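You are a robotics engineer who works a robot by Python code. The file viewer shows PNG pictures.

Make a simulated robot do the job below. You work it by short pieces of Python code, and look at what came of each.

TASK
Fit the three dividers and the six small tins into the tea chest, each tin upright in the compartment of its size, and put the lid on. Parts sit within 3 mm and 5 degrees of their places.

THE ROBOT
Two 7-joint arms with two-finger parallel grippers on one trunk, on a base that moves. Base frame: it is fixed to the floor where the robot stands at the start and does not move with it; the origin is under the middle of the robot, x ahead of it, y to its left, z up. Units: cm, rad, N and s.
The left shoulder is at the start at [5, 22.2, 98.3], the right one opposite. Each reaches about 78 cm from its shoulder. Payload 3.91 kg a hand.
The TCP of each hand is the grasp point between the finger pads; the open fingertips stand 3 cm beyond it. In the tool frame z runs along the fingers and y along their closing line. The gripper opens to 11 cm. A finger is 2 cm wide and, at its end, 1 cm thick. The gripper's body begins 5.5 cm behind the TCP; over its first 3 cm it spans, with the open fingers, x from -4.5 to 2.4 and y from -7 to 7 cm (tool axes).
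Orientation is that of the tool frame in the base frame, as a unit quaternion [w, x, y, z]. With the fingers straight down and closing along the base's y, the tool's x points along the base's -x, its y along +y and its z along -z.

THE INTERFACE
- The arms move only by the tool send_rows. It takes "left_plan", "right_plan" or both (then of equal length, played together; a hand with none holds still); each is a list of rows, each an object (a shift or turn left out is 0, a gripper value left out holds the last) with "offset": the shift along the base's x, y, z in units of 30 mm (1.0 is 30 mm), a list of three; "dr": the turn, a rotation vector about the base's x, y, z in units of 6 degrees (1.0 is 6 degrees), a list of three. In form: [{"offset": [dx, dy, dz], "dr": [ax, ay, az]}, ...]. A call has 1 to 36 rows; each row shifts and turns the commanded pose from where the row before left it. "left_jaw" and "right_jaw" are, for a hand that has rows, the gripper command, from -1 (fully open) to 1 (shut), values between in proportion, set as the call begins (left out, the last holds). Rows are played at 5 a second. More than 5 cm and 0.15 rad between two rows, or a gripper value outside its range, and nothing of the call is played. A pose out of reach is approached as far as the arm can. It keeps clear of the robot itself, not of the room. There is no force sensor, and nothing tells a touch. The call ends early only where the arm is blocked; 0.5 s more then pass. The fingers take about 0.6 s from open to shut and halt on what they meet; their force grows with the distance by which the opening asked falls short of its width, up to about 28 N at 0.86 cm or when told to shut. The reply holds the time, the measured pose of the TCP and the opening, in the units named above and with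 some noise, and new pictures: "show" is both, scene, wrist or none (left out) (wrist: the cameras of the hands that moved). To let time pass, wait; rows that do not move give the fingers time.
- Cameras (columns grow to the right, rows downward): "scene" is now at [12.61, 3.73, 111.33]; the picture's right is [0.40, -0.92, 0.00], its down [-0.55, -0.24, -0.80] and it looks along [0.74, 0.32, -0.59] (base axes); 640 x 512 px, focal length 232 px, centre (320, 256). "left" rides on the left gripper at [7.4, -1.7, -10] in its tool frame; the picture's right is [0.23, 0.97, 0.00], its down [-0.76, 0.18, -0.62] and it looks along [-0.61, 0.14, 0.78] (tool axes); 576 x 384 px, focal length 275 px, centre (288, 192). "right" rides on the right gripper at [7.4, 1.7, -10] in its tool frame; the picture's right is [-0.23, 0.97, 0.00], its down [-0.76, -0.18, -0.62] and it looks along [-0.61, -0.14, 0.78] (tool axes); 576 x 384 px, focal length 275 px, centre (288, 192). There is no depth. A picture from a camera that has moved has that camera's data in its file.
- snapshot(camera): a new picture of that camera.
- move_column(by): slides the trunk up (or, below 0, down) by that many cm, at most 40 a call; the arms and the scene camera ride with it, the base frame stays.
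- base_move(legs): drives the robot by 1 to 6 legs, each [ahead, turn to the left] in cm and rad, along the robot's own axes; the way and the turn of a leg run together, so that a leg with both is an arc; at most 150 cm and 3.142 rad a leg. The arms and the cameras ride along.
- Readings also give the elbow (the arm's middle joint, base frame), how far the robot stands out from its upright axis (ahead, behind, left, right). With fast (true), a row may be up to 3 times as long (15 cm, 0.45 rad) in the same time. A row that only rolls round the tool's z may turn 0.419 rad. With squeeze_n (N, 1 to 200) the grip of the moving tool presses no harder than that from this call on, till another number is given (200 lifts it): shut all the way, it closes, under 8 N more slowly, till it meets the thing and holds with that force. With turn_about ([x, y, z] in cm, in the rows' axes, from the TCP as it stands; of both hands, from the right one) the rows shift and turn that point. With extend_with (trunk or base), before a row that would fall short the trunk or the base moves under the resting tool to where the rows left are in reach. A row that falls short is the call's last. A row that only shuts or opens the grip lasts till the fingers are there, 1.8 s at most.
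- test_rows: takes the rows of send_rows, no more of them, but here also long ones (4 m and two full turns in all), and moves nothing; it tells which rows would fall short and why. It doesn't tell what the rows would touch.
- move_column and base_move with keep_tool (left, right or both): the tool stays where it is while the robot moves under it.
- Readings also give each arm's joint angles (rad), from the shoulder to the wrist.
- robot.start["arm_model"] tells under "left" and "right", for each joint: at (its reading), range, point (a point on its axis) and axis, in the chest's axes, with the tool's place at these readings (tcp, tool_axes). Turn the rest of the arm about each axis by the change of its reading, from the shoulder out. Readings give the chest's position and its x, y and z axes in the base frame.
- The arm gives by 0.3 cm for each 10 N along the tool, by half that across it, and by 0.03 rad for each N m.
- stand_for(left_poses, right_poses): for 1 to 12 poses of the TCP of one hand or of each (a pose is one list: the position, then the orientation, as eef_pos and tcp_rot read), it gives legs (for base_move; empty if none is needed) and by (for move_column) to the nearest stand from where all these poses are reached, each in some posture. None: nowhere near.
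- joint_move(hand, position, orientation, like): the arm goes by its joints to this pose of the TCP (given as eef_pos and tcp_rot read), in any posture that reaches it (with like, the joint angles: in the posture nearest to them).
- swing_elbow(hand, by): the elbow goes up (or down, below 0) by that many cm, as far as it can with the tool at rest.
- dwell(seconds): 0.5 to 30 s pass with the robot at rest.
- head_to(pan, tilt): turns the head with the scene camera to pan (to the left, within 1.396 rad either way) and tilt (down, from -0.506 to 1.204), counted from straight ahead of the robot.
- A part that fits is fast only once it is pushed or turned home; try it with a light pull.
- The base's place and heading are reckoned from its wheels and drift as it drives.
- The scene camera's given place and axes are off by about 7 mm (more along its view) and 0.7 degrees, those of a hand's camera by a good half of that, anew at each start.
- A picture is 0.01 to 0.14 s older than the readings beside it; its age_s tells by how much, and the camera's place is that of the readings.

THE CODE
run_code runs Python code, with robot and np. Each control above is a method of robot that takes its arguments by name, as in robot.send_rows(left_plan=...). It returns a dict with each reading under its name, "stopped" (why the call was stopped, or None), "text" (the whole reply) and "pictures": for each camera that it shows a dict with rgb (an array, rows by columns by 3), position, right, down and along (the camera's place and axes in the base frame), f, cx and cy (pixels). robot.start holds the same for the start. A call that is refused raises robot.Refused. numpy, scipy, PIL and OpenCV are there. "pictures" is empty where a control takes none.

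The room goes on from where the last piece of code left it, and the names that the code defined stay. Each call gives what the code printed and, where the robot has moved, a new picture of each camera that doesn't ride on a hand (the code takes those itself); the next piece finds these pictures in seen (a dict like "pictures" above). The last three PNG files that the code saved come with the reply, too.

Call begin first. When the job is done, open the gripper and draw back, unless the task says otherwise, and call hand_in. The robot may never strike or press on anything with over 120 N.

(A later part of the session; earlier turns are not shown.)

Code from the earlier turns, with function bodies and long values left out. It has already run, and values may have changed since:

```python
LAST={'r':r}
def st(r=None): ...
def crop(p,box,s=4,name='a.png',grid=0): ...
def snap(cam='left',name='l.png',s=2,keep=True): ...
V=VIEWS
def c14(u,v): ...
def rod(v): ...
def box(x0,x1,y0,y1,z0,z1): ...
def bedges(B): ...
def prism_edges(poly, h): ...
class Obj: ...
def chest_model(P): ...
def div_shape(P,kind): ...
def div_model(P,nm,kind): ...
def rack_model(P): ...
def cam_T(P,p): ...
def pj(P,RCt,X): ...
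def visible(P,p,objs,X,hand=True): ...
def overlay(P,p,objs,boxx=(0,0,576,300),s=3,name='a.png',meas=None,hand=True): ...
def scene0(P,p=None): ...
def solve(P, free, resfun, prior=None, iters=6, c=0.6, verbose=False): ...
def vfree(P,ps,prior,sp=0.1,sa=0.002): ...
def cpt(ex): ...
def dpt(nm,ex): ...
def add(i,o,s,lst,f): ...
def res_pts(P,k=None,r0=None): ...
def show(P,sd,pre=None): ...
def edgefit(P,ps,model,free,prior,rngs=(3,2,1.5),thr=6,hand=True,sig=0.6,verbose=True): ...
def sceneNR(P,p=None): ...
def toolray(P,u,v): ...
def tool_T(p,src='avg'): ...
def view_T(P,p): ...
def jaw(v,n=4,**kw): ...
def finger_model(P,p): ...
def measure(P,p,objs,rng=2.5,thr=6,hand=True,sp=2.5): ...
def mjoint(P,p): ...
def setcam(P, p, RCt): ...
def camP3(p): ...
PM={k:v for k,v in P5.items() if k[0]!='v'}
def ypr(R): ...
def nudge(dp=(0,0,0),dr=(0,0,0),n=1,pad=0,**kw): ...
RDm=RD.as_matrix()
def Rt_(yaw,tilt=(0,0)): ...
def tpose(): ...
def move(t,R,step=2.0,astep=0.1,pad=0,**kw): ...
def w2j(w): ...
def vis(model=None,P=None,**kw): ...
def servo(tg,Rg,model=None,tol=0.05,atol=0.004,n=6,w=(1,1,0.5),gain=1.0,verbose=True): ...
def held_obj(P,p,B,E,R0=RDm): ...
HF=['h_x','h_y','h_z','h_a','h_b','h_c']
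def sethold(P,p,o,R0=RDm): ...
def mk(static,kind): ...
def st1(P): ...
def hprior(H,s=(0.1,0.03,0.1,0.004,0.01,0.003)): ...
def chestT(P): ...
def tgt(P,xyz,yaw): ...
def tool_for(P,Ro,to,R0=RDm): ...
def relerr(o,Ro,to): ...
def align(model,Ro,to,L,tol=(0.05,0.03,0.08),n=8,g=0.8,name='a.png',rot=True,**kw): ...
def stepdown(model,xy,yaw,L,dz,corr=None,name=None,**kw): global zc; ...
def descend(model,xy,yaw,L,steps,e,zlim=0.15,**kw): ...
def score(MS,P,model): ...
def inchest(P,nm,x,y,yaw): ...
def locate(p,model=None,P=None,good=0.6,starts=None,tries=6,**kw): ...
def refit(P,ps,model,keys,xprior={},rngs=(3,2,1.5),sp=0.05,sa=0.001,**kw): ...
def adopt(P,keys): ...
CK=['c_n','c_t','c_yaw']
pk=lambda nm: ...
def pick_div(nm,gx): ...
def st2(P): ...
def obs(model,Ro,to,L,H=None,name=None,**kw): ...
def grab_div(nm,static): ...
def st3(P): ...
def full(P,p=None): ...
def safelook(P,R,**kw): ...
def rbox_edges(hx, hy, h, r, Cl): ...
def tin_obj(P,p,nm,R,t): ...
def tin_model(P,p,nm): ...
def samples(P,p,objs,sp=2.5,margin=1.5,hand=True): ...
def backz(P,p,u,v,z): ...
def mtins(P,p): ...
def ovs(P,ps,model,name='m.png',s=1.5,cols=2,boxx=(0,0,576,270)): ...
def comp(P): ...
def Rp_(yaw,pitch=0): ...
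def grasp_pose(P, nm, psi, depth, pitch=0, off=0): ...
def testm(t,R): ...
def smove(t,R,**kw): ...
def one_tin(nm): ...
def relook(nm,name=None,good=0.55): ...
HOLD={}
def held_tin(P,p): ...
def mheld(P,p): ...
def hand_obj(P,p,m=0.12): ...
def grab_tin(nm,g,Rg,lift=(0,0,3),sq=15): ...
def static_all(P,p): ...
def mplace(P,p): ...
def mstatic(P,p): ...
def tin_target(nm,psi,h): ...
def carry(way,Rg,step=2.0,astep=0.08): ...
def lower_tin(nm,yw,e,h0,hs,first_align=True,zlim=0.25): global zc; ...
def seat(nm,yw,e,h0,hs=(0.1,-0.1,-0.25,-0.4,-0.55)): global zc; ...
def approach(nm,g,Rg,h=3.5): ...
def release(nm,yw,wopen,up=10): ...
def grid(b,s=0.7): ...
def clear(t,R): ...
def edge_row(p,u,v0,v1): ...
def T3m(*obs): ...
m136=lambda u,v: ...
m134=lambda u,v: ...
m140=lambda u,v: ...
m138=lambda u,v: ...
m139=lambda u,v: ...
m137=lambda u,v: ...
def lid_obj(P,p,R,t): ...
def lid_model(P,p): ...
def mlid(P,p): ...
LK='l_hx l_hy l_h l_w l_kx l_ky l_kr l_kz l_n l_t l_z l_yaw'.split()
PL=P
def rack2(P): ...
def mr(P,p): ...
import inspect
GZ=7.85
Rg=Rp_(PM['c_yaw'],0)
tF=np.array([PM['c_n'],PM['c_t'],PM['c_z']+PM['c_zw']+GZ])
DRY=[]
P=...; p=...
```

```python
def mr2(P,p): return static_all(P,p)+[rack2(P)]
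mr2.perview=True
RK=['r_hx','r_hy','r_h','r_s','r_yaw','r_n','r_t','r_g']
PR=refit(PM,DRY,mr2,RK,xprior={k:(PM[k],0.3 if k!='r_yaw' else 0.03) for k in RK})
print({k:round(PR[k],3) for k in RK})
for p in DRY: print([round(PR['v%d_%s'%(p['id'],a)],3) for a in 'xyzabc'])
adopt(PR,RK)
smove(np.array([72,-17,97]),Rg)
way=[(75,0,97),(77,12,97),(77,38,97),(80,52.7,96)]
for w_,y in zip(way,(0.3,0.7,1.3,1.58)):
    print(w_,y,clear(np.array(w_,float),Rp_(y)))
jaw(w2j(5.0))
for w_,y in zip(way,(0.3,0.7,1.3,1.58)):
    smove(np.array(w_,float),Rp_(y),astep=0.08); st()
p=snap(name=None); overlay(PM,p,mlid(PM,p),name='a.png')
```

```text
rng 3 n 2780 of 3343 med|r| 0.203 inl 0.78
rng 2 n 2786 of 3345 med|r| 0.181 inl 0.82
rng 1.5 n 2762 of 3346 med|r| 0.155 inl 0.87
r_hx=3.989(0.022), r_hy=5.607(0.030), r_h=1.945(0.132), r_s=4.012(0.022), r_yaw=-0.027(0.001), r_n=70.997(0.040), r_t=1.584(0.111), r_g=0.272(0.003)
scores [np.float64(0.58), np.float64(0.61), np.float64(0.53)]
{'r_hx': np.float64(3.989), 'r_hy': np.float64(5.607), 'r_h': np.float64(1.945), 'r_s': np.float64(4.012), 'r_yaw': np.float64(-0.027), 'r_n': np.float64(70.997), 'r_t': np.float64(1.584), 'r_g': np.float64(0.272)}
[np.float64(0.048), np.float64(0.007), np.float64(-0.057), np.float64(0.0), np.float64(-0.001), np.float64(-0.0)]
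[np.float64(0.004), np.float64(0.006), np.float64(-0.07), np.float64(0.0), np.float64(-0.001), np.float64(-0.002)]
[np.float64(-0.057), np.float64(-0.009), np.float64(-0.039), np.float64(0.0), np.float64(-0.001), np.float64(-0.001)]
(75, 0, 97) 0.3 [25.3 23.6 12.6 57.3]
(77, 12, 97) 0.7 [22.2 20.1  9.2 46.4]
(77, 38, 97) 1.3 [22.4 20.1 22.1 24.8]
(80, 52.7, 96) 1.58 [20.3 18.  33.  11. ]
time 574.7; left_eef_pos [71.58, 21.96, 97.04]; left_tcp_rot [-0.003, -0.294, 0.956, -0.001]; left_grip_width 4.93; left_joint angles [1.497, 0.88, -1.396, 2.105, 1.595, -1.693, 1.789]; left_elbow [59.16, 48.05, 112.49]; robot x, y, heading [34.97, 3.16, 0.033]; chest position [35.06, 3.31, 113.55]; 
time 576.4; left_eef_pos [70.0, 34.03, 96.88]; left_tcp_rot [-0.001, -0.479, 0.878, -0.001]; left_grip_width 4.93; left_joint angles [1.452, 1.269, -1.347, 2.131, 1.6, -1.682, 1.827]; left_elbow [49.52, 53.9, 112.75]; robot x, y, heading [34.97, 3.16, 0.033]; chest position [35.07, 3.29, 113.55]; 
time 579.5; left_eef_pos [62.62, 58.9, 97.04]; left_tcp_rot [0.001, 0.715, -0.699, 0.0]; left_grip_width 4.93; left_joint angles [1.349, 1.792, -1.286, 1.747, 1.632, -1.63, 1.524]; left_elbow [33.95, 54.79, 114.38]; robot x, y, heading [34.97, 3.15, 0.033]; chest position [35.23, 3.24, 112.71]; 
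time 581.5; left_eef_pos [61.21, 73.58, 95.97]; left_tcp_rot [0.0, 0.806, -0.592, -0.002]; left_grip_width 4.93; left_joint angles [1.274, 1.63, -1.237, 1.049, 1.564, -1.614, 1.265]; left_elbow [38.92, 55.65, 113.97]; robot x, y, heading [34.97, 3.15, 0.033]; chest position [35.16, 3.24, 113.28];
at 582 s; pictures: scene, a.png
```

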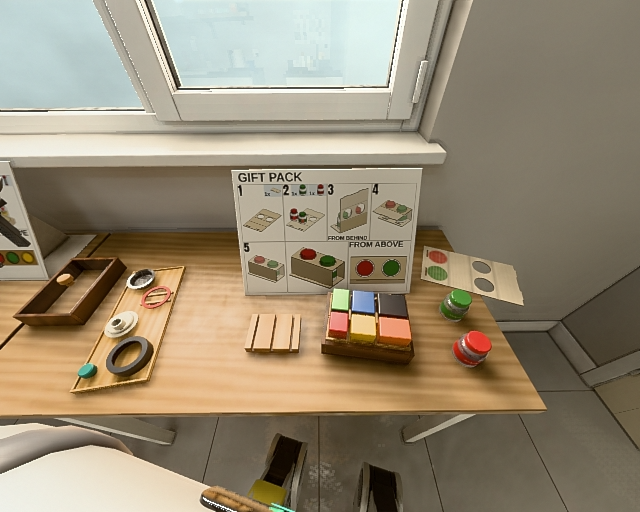

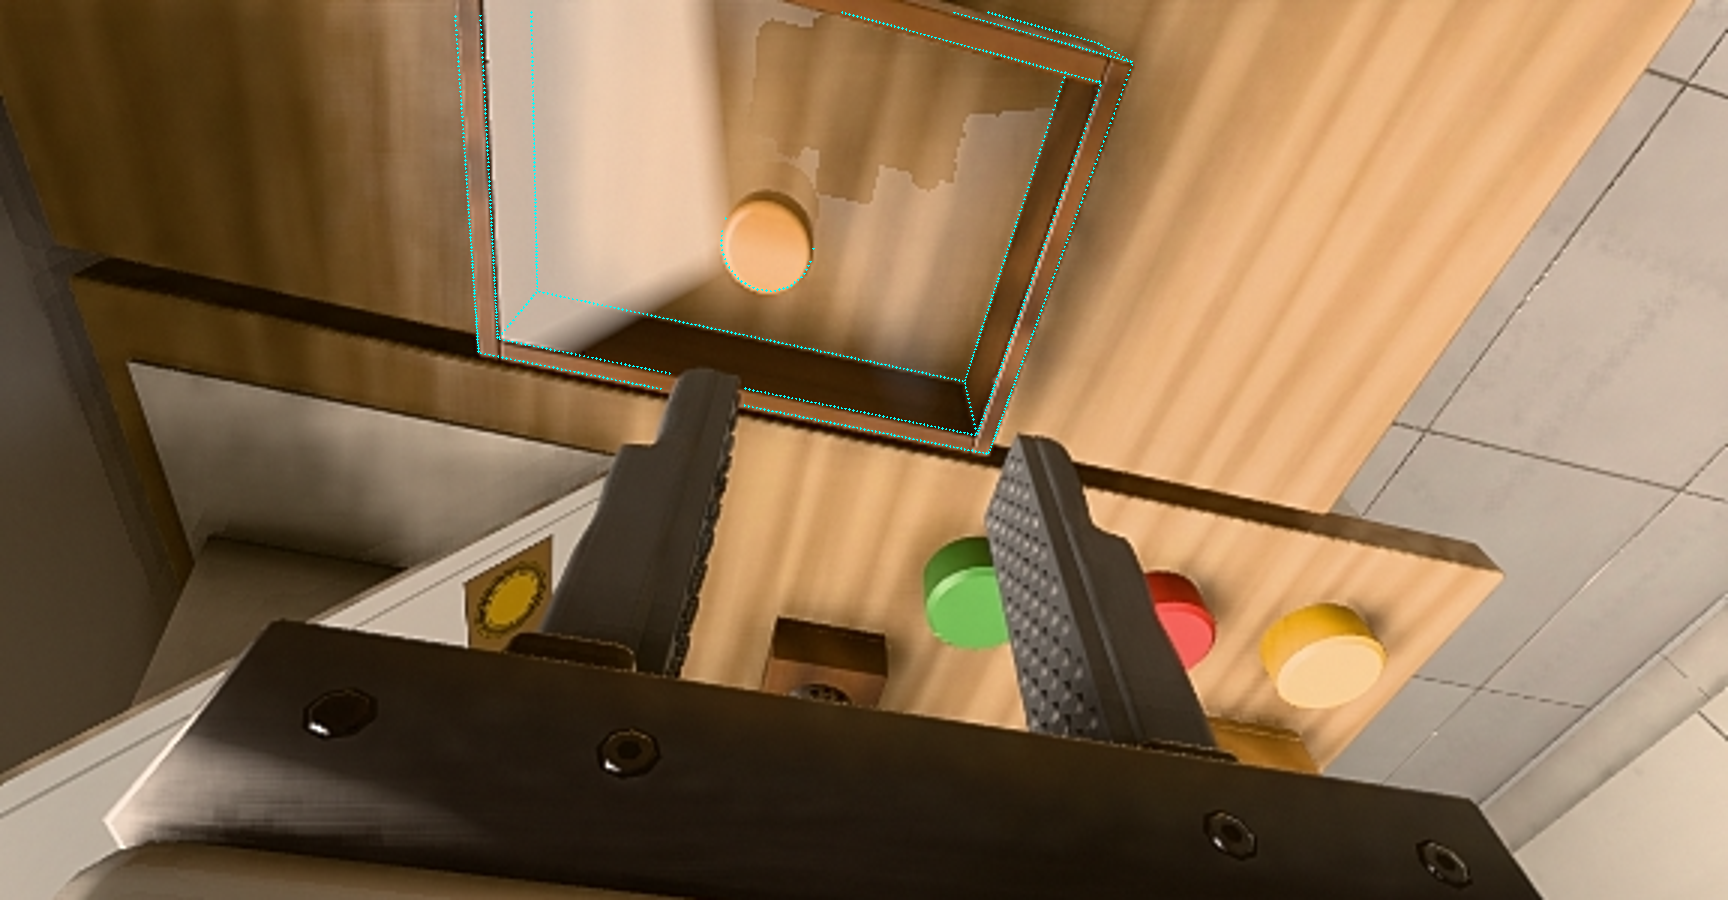

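```python
mlid.perview=True
psi=PM['l_yaw']+np.pi/2
Rk=Rp_(psi,0)
tK=np.array([PM['l_n']+PM['l_kx'],PM['l_t']+PM['l_ky'],PM['l_z']+GZ])
print(tK,clear(tK,Rk),testm(tK,Rk))
LV=[p]
for h in (8,4,2.2):
    smove(tK+[0,0,h],Rk,step=1.5,pad=2)
    p,P,R,t=vis(mlid,good=0.5); LV.append(p)
    print(h,'cmd',np.round(tK+[0,0,h],2),'read',np.round(tpose()[1],2),'vis',np.round(t,2),np.round(ypr(R),4),'sc',round(P['score'],2))
st()
overlay(P,p,mlid(P,p),name='a.png')
```

```text
[82.905 52.677 83.853] [17.4 15.2 31.5  5.2] every row is in reach
8 cmd [82.91 52.68 91.85] read [82.94 52.79 91.96] vis [83.08 52.81 91.89] [0.003 0.004 1.577] sc 0.47
4 cmd [82.91 52.68 87.85] read [82.79 52.65 87.81] vis [82.88 52.68 87.75] [-0.004 -0.006  1.576] sc 0.48
2.2 cmd [82.91 52.68 86.05] read [82.9  52.72 86.01] vis [82.92 52.8  86.02] [-0.009 -0.006  1.577] sc 0.48
time 584.9; left_eef_pos [63.84, 74.67, 86.01]; left_tcp_rot [-0.001, 0.805, -0.593, 0.003]; left_grip_width 4.93; left_joint angles [1.072, 1.461, -1.332, 0.819, 1.716, -1.342, 1.176]; left_elbow [43.39, 54.83, 111.3]; robot x, y, heading [34.97, 3.15, 0.033]; chest position [35.15, 3.23, 113.28];
at 585 s; pictures: scene, a.png
```

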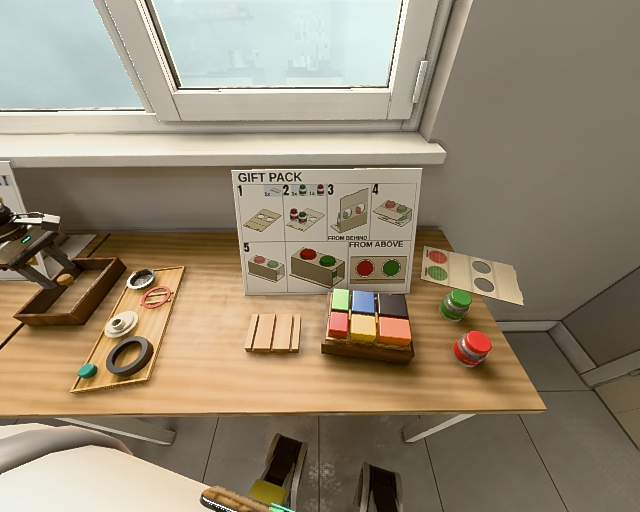

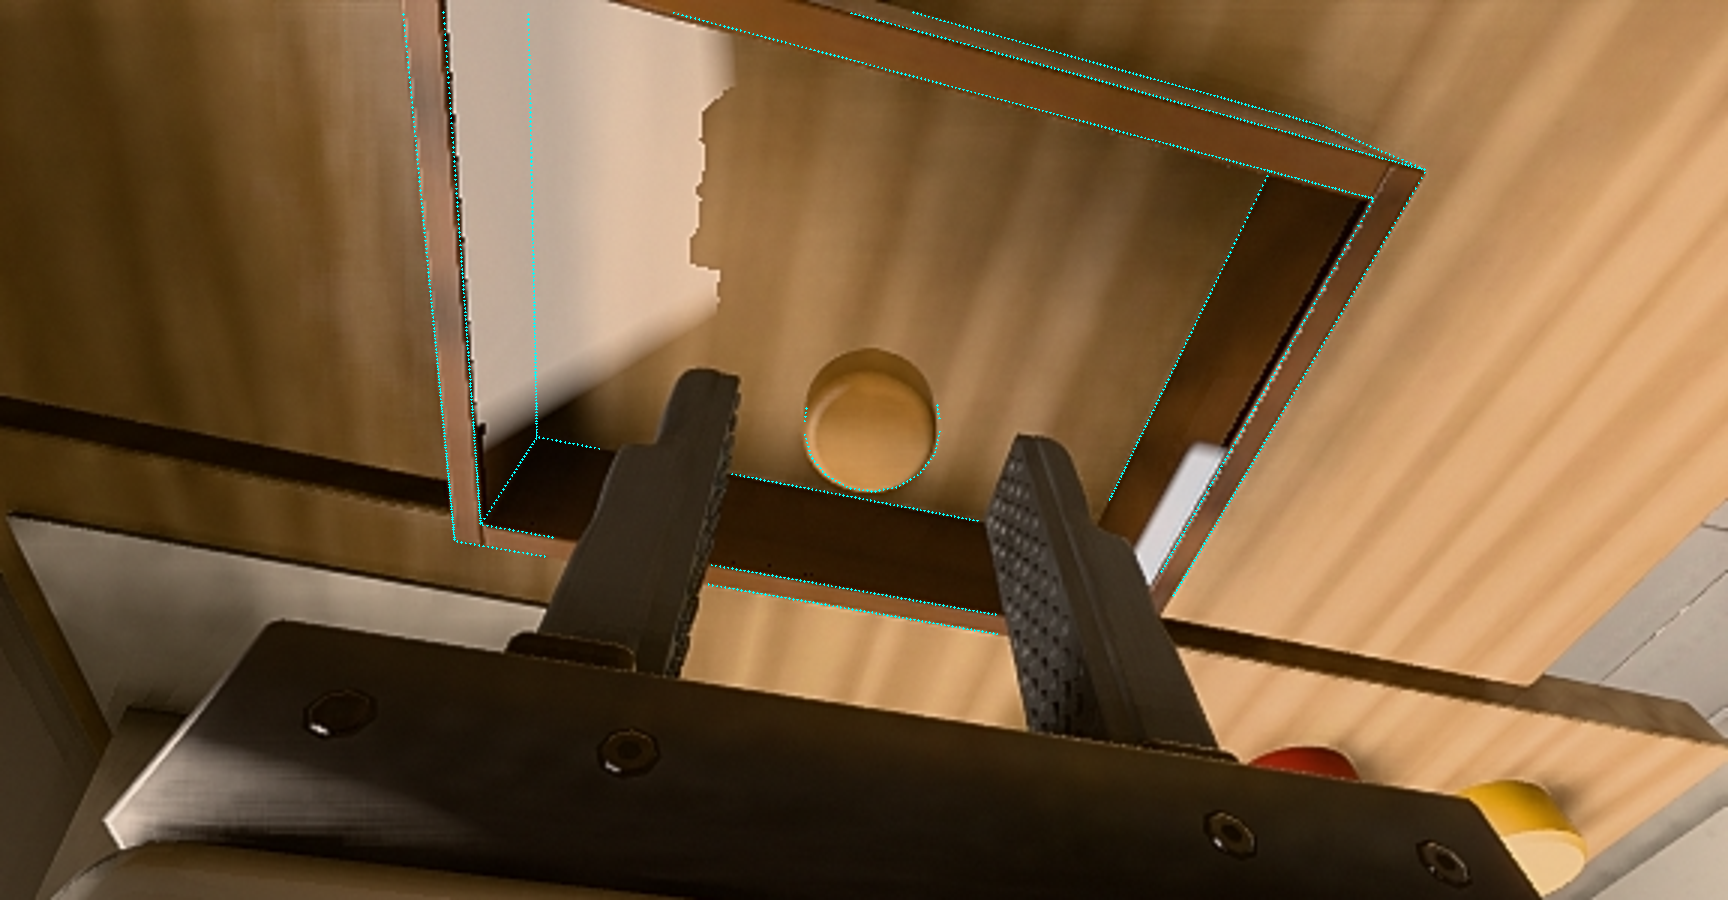

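```python
smove(tK+[0,-0.05,0],Rk,step=0.6,pad=2)
p,P,R,t=vis(mlid,good=0.45); LV.append(p)
print('read',np.round(tpose()[1],2),'vis',np.round(t,2),np.round(ypr(R),4),'sc',round(P['score'],2))
PL2=refit(PM,LV,mlid,LK,xprior={k:(PM[k],0.1 if k!='l_yaw' else 0.01) for k in LK})
R,t=view_T(PL2,p); o=lid_model(PL2,p)
print('tool in lid frame',o.R.T@(t-o.t), ypr(R))
overlay(PL2,p,mlid(PL2,p),name='a.png'); crop(p,(180,90,400,260),6,'b.png')
```

```text
read [82.95 52.52 83.99] vis [82.98 52.69 83.86] [0.001 0.002 1.585] sc 0.46
rng 3 n 3104 of 3550 med|r| 0.173 inl 0.86
rng 2 n 3103 of 3551 med|r| 0.155 inl 0.90
rng 1.5 n 3056 of 3552 med|r| 0.145 inl 0.91
l_hx=8.961(0.027), l_hy=6.324(0.019), l_h=4.264(0.014), l_w=0.704(0.003), l_kx=0.024(0.011), l_ky=-0.031(0.031), l_kr=1.298(0.011), l_kz=6.742(0.055), l_n=82.912(0.023), l_t=52.758(0.031), l_z=76.037(0.070), l_yaw=0.005(0.001)
scores [np.float64(0.67), np.float64(0.64), np.float64(0.6), np.float64(0.58), np.float64(0.57)]
tool in lid frame [ 0.059 -0.078  7.858] [0.005 0.002 1.585]
at 586 s; pictures: scene, a.png, b.png
```

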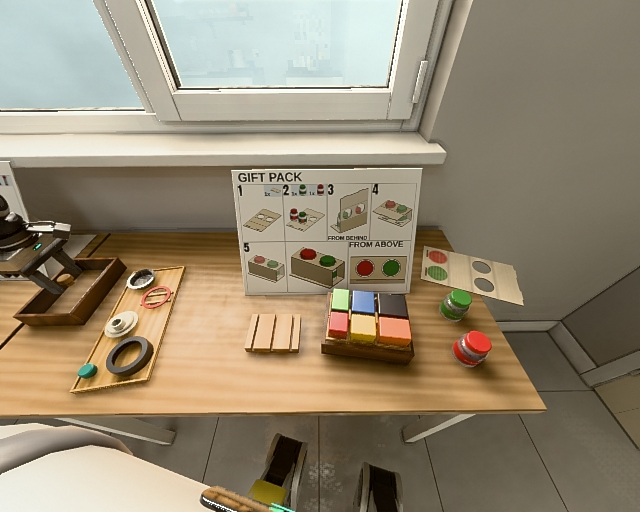

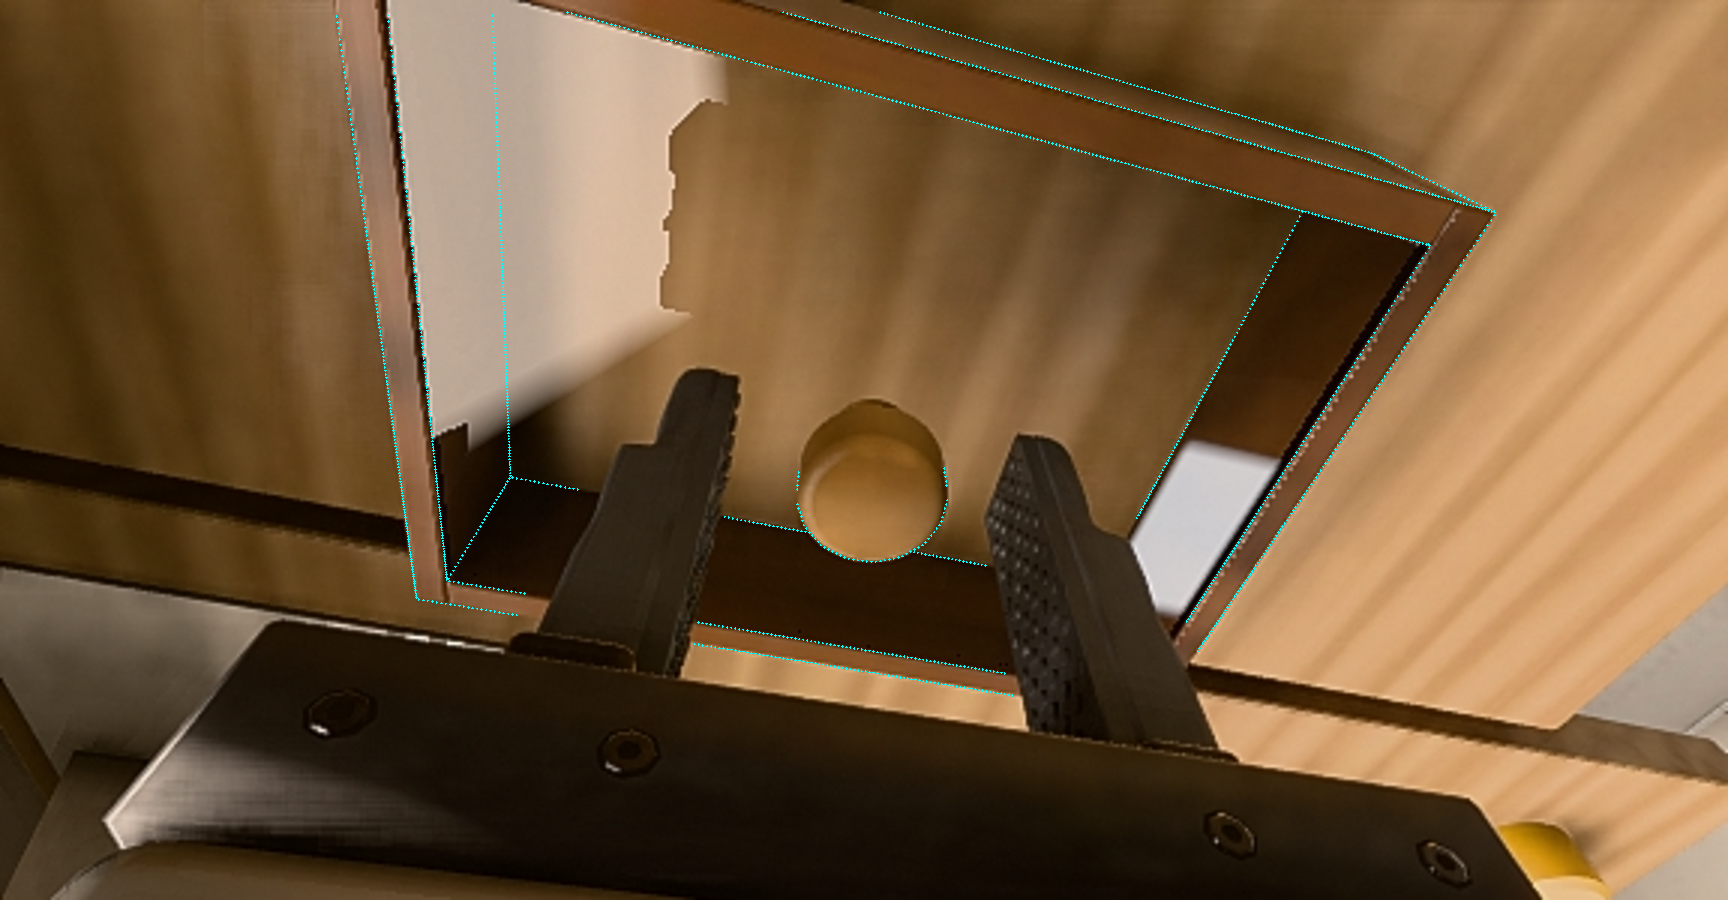

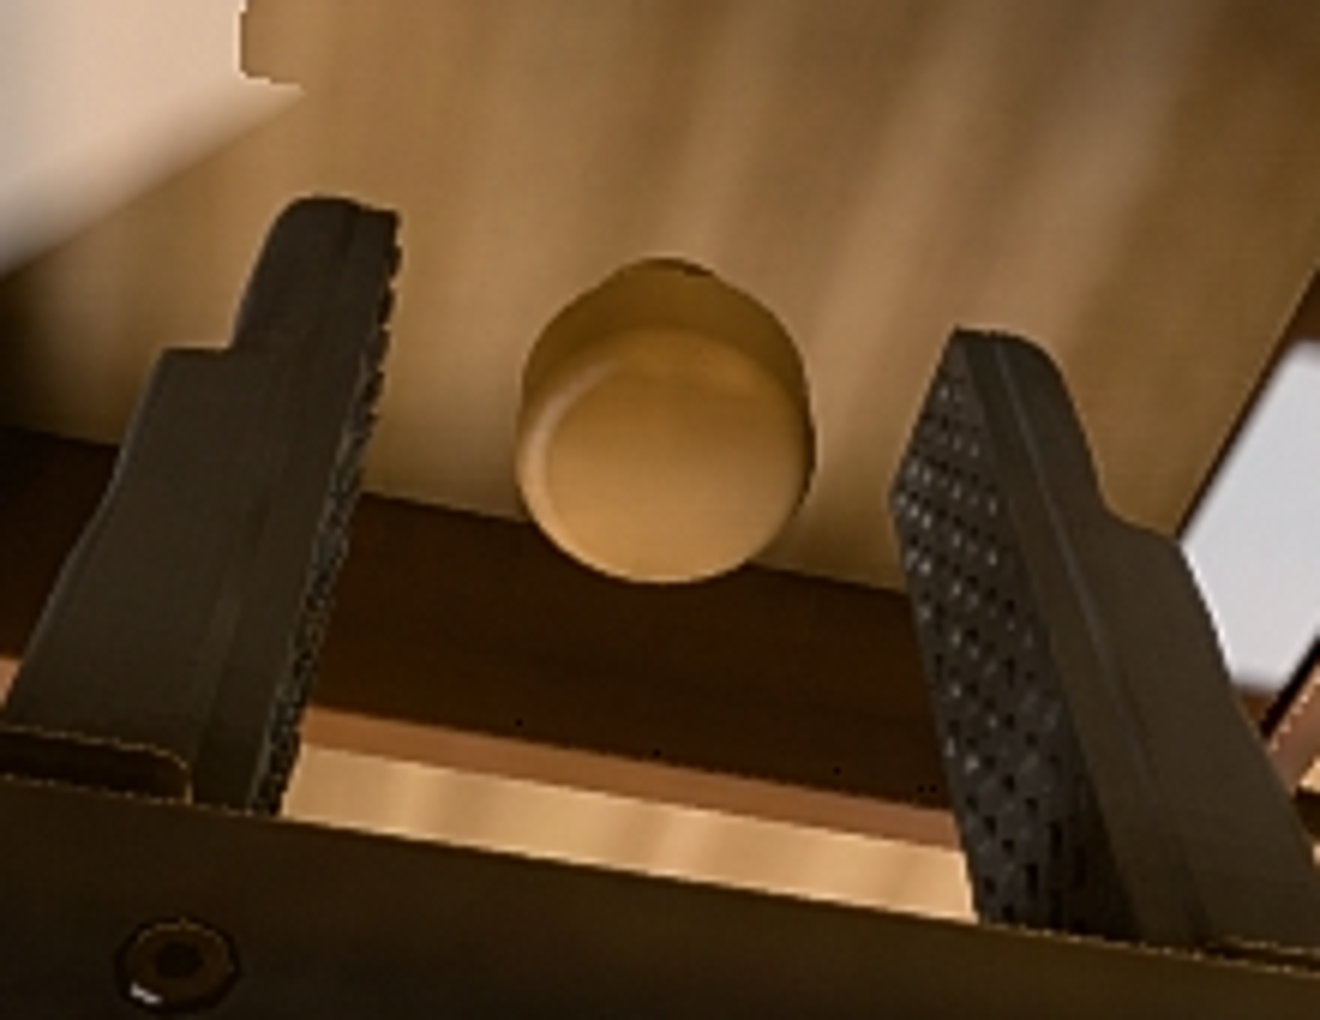

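```python
adopt(PL2,LK)
print('w',jaw(w2j(3.2),3)); print('w',jaw(1,8,squeeze_n=26))
p,P,R,t=vis(mlid,good=0.45)
RL0=RDm@rod([0,0,-np.pi/2]) if False else (Rp_(np.pi/2,0).T@np.eye(3))   # lid axes in the tool frame, nominal
HOLD['R0']=RL0
H=sethold(P,p,lid_model(P,p),RL0); print('hold on table',{k:round(v,3) for k,v in H.items()}); PM.update(H)
def held_lid(P,p):
    R,t=view_T(P,p); Rh=rod([P['h_a'],P['h_b'],P['h_c']])@RL0
    return lid_obj(P,p,R@Rh,t+R@np.array([P['h_x'],P['h_y'],P['h_z']]))
def mhl(P,p): return [held_lid(P,p)]
mhl.perview=True
def fithold(name='a.png'):
    p=snap(name=None); P=dict(PM)
    P,sd,MS=edgefit(P,[p],mhl,HF,hprior(PM,(0.15,0.15,0.1,0.01,0.02,0.02)),rngs=(4,3,2,1.5),verbose=False)
    print('hold',{k:round(float(P[k]),3) for k in HF},'sc %.2f'%score(MS,P,mhl),'w',LAST['r']['left_grip_width'])
    if name: overlay(P,p,mhl(P,p),name=name)
    return p,P
p,P=fithold(None); adopt(P,HF)
nudge((0,0,1.5),n=4,pad=3); st()
p,P=fithold()
```

```text
w 3.26
w 2.48
hold on table {'h_x': np.float64(-0.041), 'h_y': np.float64(0.007), 'h_z': np.float64(7.853), 'h_a': np.float64(0.003), 'h_b': np.float64(0.004), 'h_c': np.float64(0.009)}
hold {'h_x': -0.043, 'h_y': 0.008, 'h_z': 7.85, 'h_a': 0.004, 'h_b': 0.003, 'h_c': 0.009} sc 0.56 w 2.48
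time 591.1; left_eef_pos [63.83, 74.57, 85.41]; left_tcp_rot [0.0, 0.808, -0.589, -0.003]; left_grip_width 2.48; left_joint angles [1.052, 1.449, -1.328, 0.812, 1.71, -1.332, 1.192]; left_elbow [43.53, 55.0, 110.58]; robot x, y, heading [34.97, 3.15, 0.033]; chest position [35.16, 3.25, 113.28]; 
hold {'h_x': -0.045, 'h_y': 0.006, 'h_z': 7.845, 'h_a': 0.007, 'h_b': 0.003, 'h_c': 0.009} sc 0.64 w 2.48
at 591 s; pictures: scene, a.png
```

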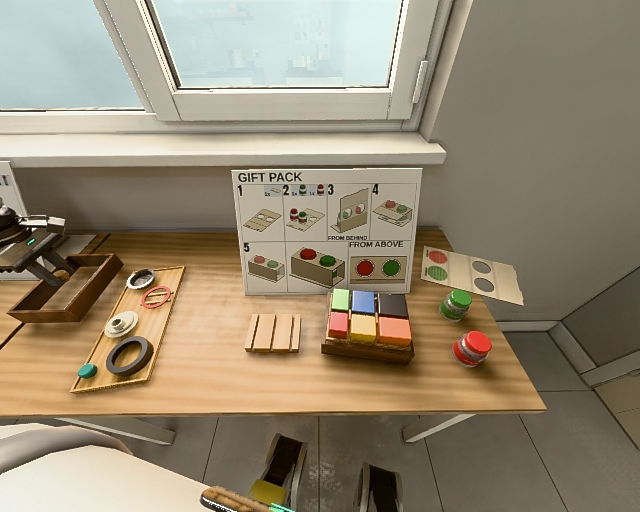

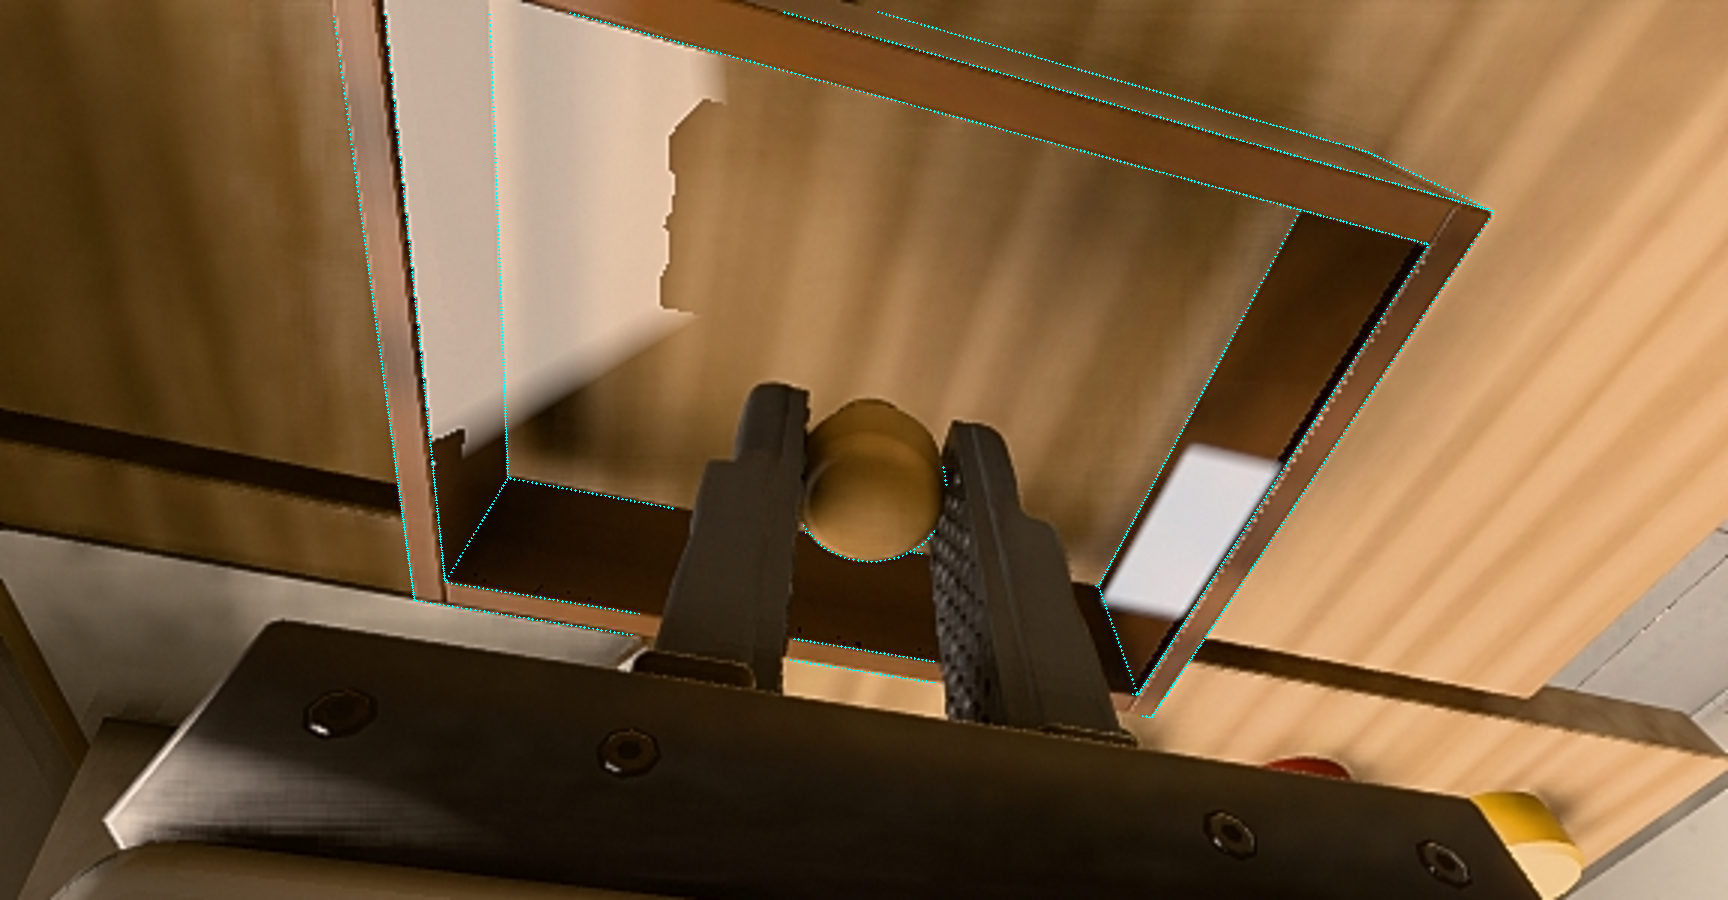

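```python
adopt(P,HF)
smove(np.array([81.5,52,90.]),Rk,step=1.2)
smove(np.array([78,49,97.]),Rk,step=1.5)
for w_,y in (((75,38,97),0.9),((74,24,97),0.25),((73.5,12,97),-0.05),((73,0,97),-0.145)):
    smove(np.array(w_,float),Rp_(y),step=1.6,astep=0.06); st()
p,P=fithold(None); adopt(P,HF)
def lidtgt(h): return tgt(PM,(0,0,PM['c_zw']+h),-np.pi/2)
Ro,to=lidtgt(7.0); tt,Rt=tool_for(PM,Ro,to,RL0); print(tt,ypr(Rt))
smove(np.array([tt[0],tt[1],97]),Rt,step=1.5)
smove(tt,Rt,step=1.0,pad=2); st()
def mall(P,p): return static_all(P,p)+[rack2(P),held_lid(P,p)]
mall.perview=True
p,P,e,er=obs(mall,Ro,to,8.3,name='a.png',good=0.4)
```

```text
time 596.9; left_eef_pos [60.6, 58.21, 97.14]; left_tcp_rot [0.0, -0.565, 0.825, -0.002]; left_grip_width 2.48; left_joint angles [1.295, 1.876, -1.279, 1.831, 1.662, -1.574, 1.138]; left_elbow [31.72, 54.46, 116.12]; robot x, y, heading [34.97, 3.15, 0.033]; chest position [35.22, 3.29, 113.39]; 
time 599.5; left_eef_pos [63.82, 44.45, 97.04]; left_tcp_rot [-0.001, -0.268, 0.963, 0.004]; left_grip_width 2.48; left_joint angles [1.269, 1.689, -1.19, 2.173, 1.641, -1.62, 1.004]; left_elbow [36.92, 55.31, 114.59]; robot x, y, heading [34.97, 3.15, 0.033]; chest position [35.24, 3.29, 113.39]; 
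time 601.5; left_eef_pos [66.73, 33.04, 97.02]; left_tcp_rot [-0.002, -0.127, 0.992, -0.001]; left_grip_width 2.48; left_joint angles [1.346, 1.326, -1.222, 2.271, 1.616, -1.705, 1.159]; left_elbow [47.57, 54.25, 111.94]; robot x, y, heading [34.97, 3.15, 0.033]; chest position [35.28, 3.23, 113.34]; 
time 603.5; left_eef_pos [69.55, 21.3, 97.11]; left_tcp_rot [0.002, -0.073, 0.997, -0.001]; left_grip_width 2.48; left_joint angles [1.436, 0.871, -1.286, 2.183, 1.6, -1.765, 1.419]; left_elbow [59.21, 47.46, 110.36]; robot x, y, heading [34.97, 3.15, 0.033]; chest position [35.17, 3.31, 112.58]; 
hold {'h_x': -0.038, 'h_y': -0.008, 'h_z': 7.859, 'h_a': -0.001, 'h_b': 0.003, 'h_c': 0.009} sc 0.62 w 2.48
[ 71.405 -18.407  95.886] [-0.002 -0.003 -0.136]
time 607.3; left_eef_pos [73.55, 3.29, 95.98]; left_tcp_rot [0.002, -0.079, 0.997, -0.001]; left_grip_width 2.48; left_joint angles [1.449, 0.227, -1.396, 1.744, 1.475, -1.733, 1.623]; left_elbow [68.72, 31.42, 110.2]; robot x, y, heading [34.97, 3.15, 0.033]; chest position [35.21, 3.21, 113.67]; 
  err [ 0.097 -0.083  0.007] mrad [ 0.1  0.2 -5. ] ends y: -0.042 -0.125 hold [ 0.006 -0.009 -0.005 -0.     0.001  0.   ] dv [ 0.014 -0.049 -0.043] sc 0.57
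at 607 s; pictures: scene, a.png
```

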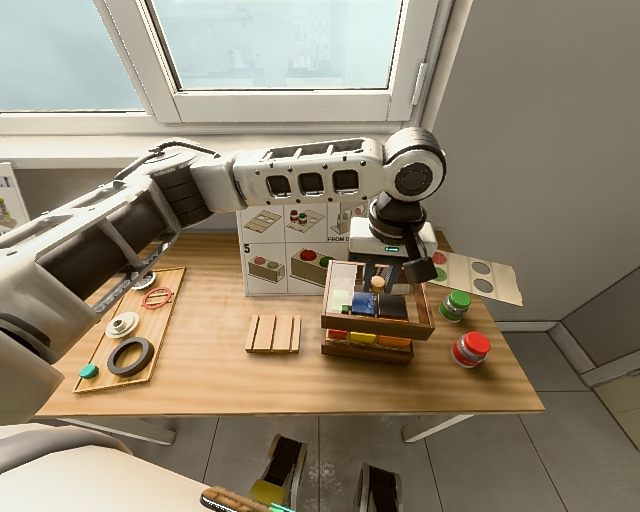

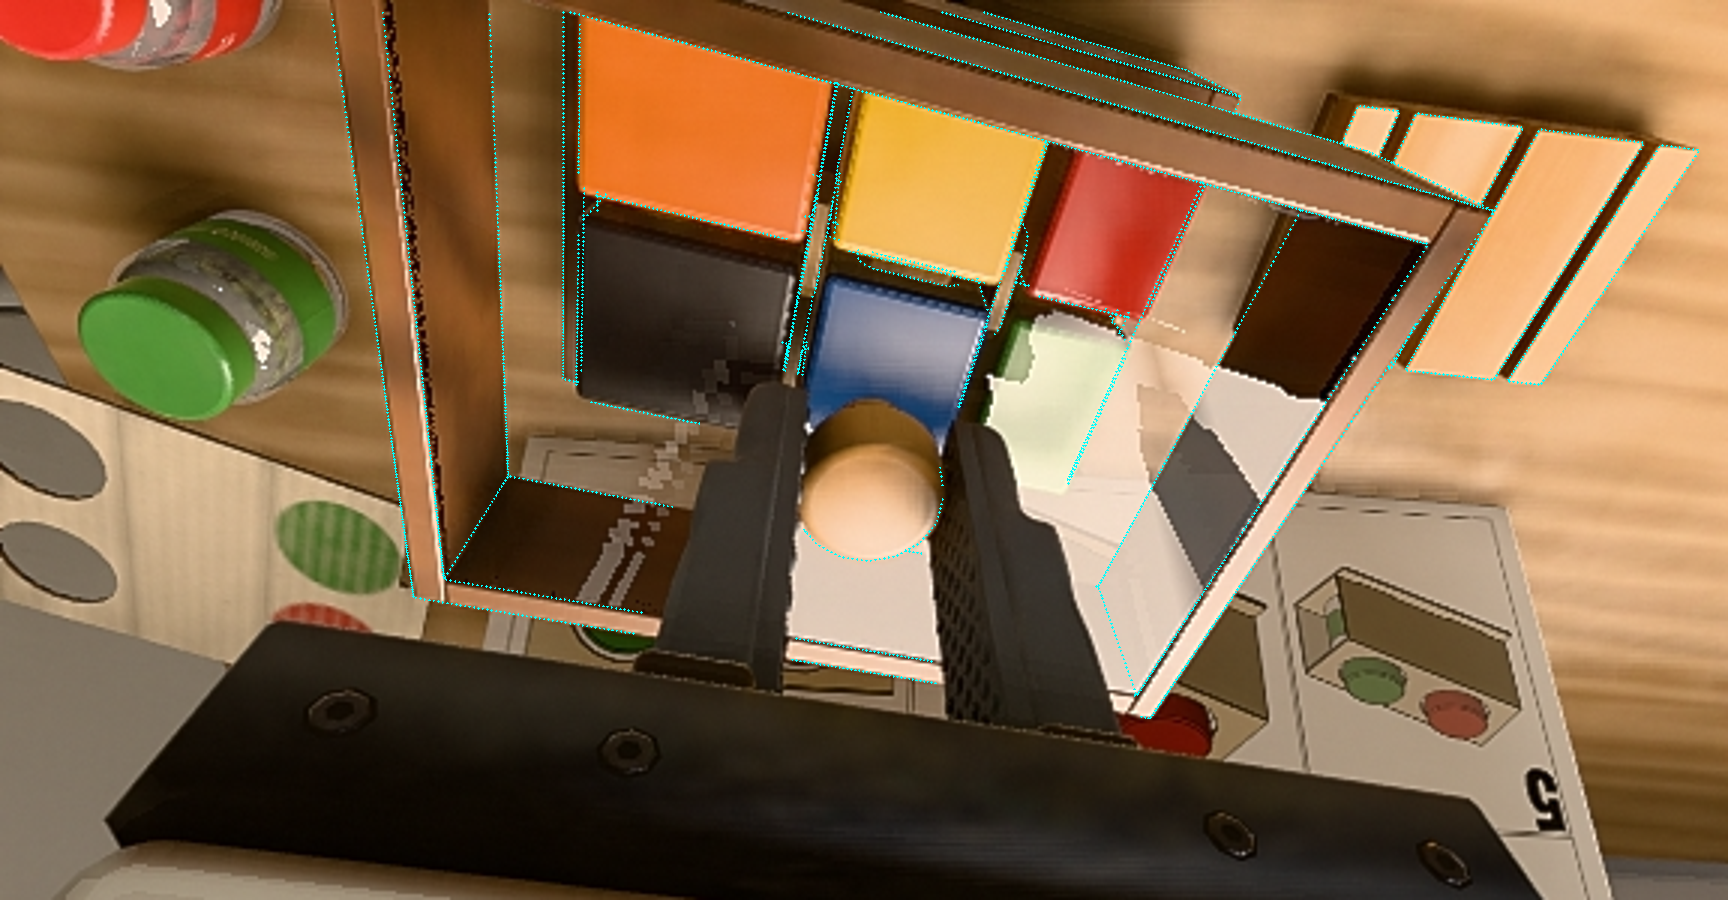

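```python
nudge(-(Ro@e)*np.array([0.8,0.8,0])+[0,0,-2.7],n=4,pad=2)
Ro,to=lidtgt(4.3); p,P,e,er=align(mall,Ro,to,8.3,tol=(0.1,0.14,0.15),n=4,name=None,good=0.4)
nudge([0,0,-1.6],n=4,pad=2)
Ro,to=lidtgt(2.7); p,P,e,er=align(mall,Ro,to,8.3,tol=(0.1,0.14,0.15),n=4,name=None,good=0.4)
nudge([0,0,-1.4-e[2]],n=4,pad=2)
Ro,to=lidtgt(1.3); p,P,e,er=align(mall,Ro,to,8.3,tol=(0.05,0.075,0.15),n=8,name='a.png',good=0.4)
st()
ps=snap('scene',None); crop(ps,(300,260,450,380),8,'b.png')
```

```text
err [-0.052 -0.075  0.083] mrad [-1.   2.4 -5.1] ends y: -0.034 -0.117 hold [ 0.008 -0.013 -0.01  -0.001  0.001  0.   ] dv [ 0.036 -0.001 -0.074] sc 0.63
  err [ 0.001 -0.03  -0.036] mrad [-1.7  1.8 -5.6] ends y: 0.017 -0.076 hold [ 0.014 -0.012 -0.01  -0.001  0.002  0.   ] dv [ 0.025 -0.034 -0.072] sc 0.57
  err [-0.001 -0.104  0.073] mrad [-2.2 -0.6 -5.1] ends y: -0.061 -0.146 hold [ 0.014 -0.006 -0.001  0.001  0.002  0.   ] dv [-0.002  0.023 -0.147] sc 0.52
  err [-0.01   0.015 -0.065] mrad [-2.5  0.9 -5.2] ends y: 0.058 -0.028 hold [ 0.016 -0.012 -0.006  0.     0.002  0.   ] dv [ 0.061  0.087 -0.02 ] sc 0.49
time 612.0; left_eef_pos [73.73, 3.21, 90.2]; left_tcp_rot [0.002, -0.079, 0.997, -0.001]; left_grip_width 2.48; left_joint angles [1.351, 0.237, -1.473, 1.733, 1.363, -1.646, 1.6]; left_elbow [68.22, 31.77, 107.55]; robot x, y, heading [34.97, 3.15, 0.033]; chest position [35.21, 3.21, 113.67];
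at 612 s; pictures: scene, a.png, b.png
```

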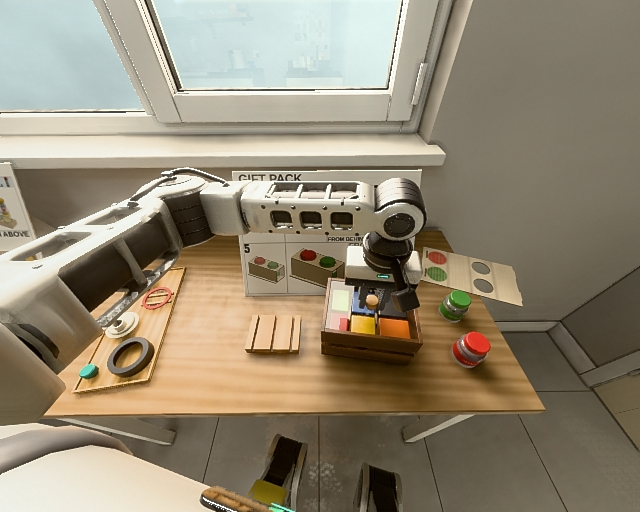

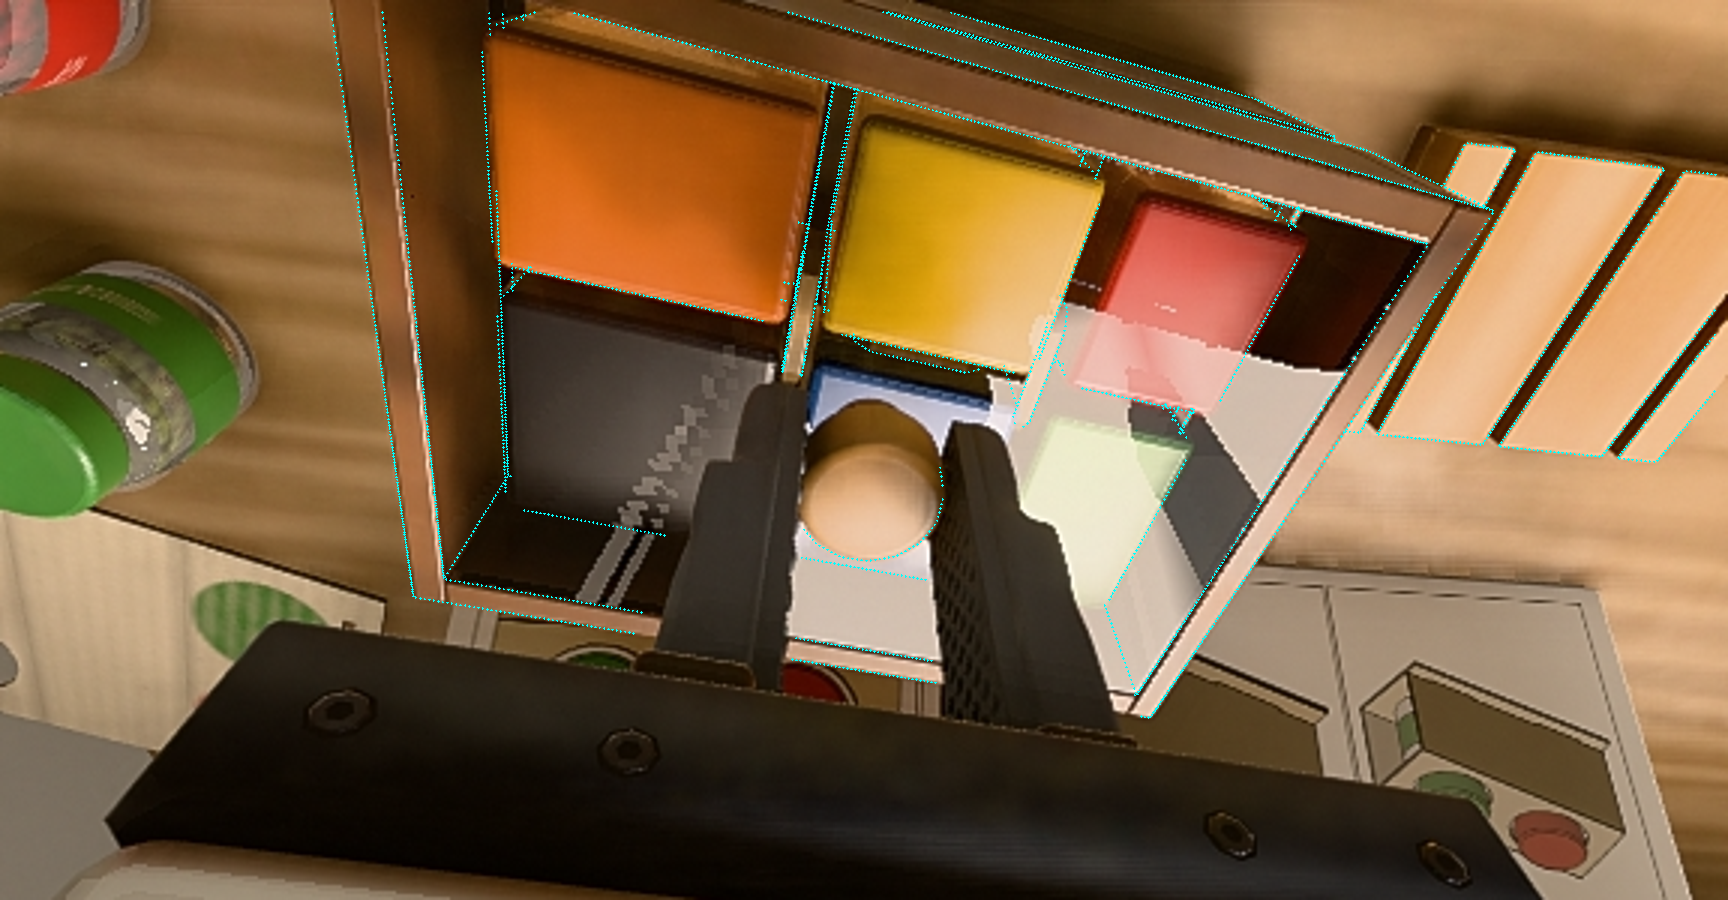

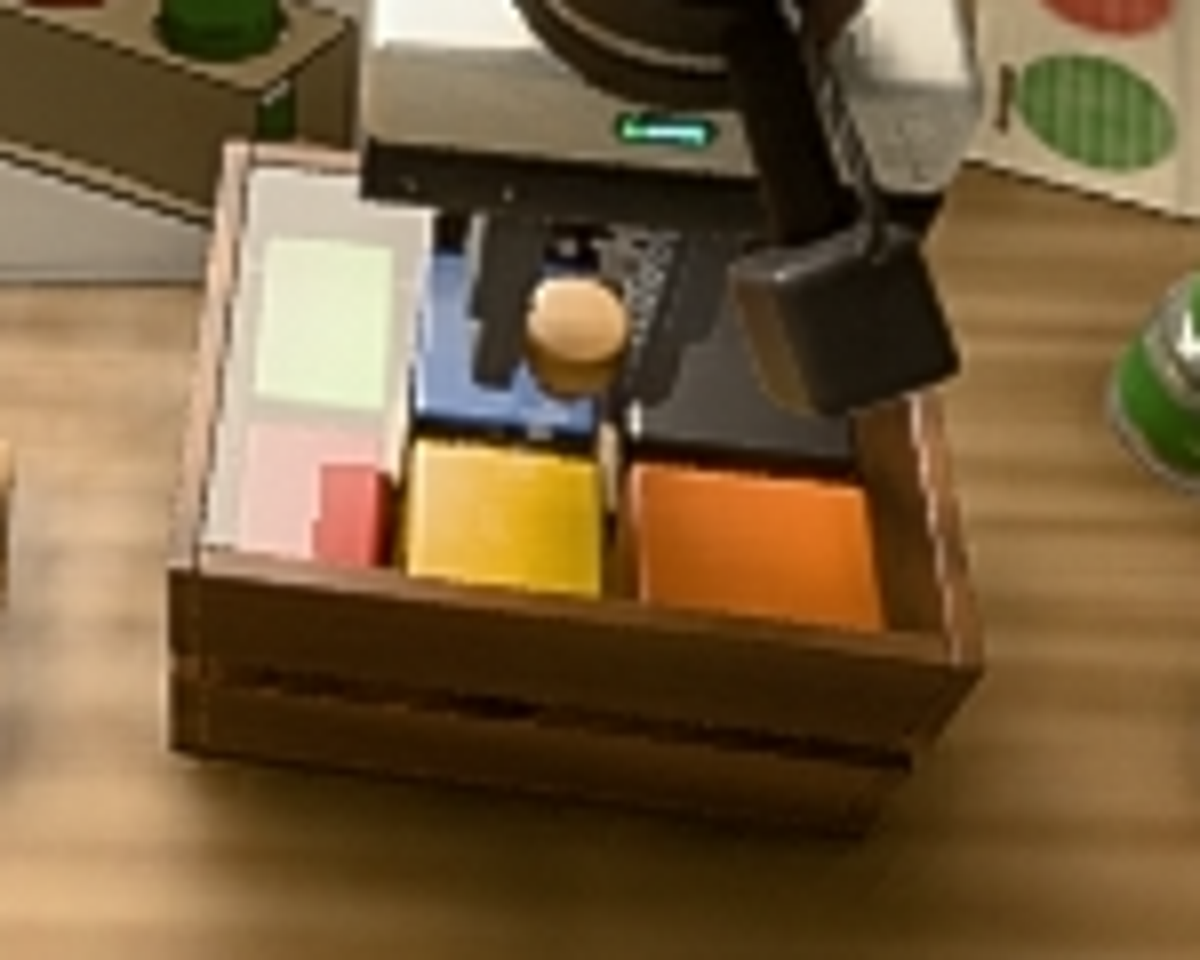

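```python
Ro,to=lidtgt(0.0)
cmd=1.235
for dz in (0.3,0.3,0.3,0.25):
    nudge([0,0,-dz],n=2,pad=1); cmd-=dz
    print('expected h %.2f'%cmd,'read z %.2f'%tpose()[1][2])
    p,P,e,er=obs(mall,Ro,to,8.3,good=0.4)
    if e[2]-cmd>0.3: print('lags'); break
overlay(P,p,mall(P,p),name='a.png')
ps=snap('scene',None); crop(ps,(300,260,450,380),8,'b.png')
```

```text
expected h 0.94 read z 89.89
  err [0.008 0.016 0.984] mrad [-2.1  0.2 -5.3] ends y: 0.059 -0.028 hold [ 0.016 -0.013 -0.007 -0.     0.002  0.   ] dv [-0.018  0.038 -0.011] sc 0.51
expected h 0.64 read z 89.70
  err [0.001 0.015 0.717] mrad [ 0.4 -2.1 -6. ] ends y: 0.065 -0.035 hold [ 0.01  -0.007 -0.002  0.001  0.001  0.   ] dv [-0.063 -0.029 -0.043] sc 0.56
expected h 0.34 read z 89.41
  err [0.011 0.011 0.437] mrad [ 0.1 -0.9 -5.7] ends y: 0.059 -0.036 hold [ 0.011 -0.012 -0.005  0.     0.002  0.   ] dv [-0.061 -0.046 -0.018] sc 0.55
expected h 0.09 read z 89.05
  err [-0.036  0.016  0.217] mrad [-2.  -1.6 -4.6] ends y: 0.054 -0.022 hold [ 0.019 -0.014 -0.006  0.     0.003  0.   ] dv [-0.066  0.01   0.036] sc 0.58
at 615 s; pictures: scene, a.png, b.png
```

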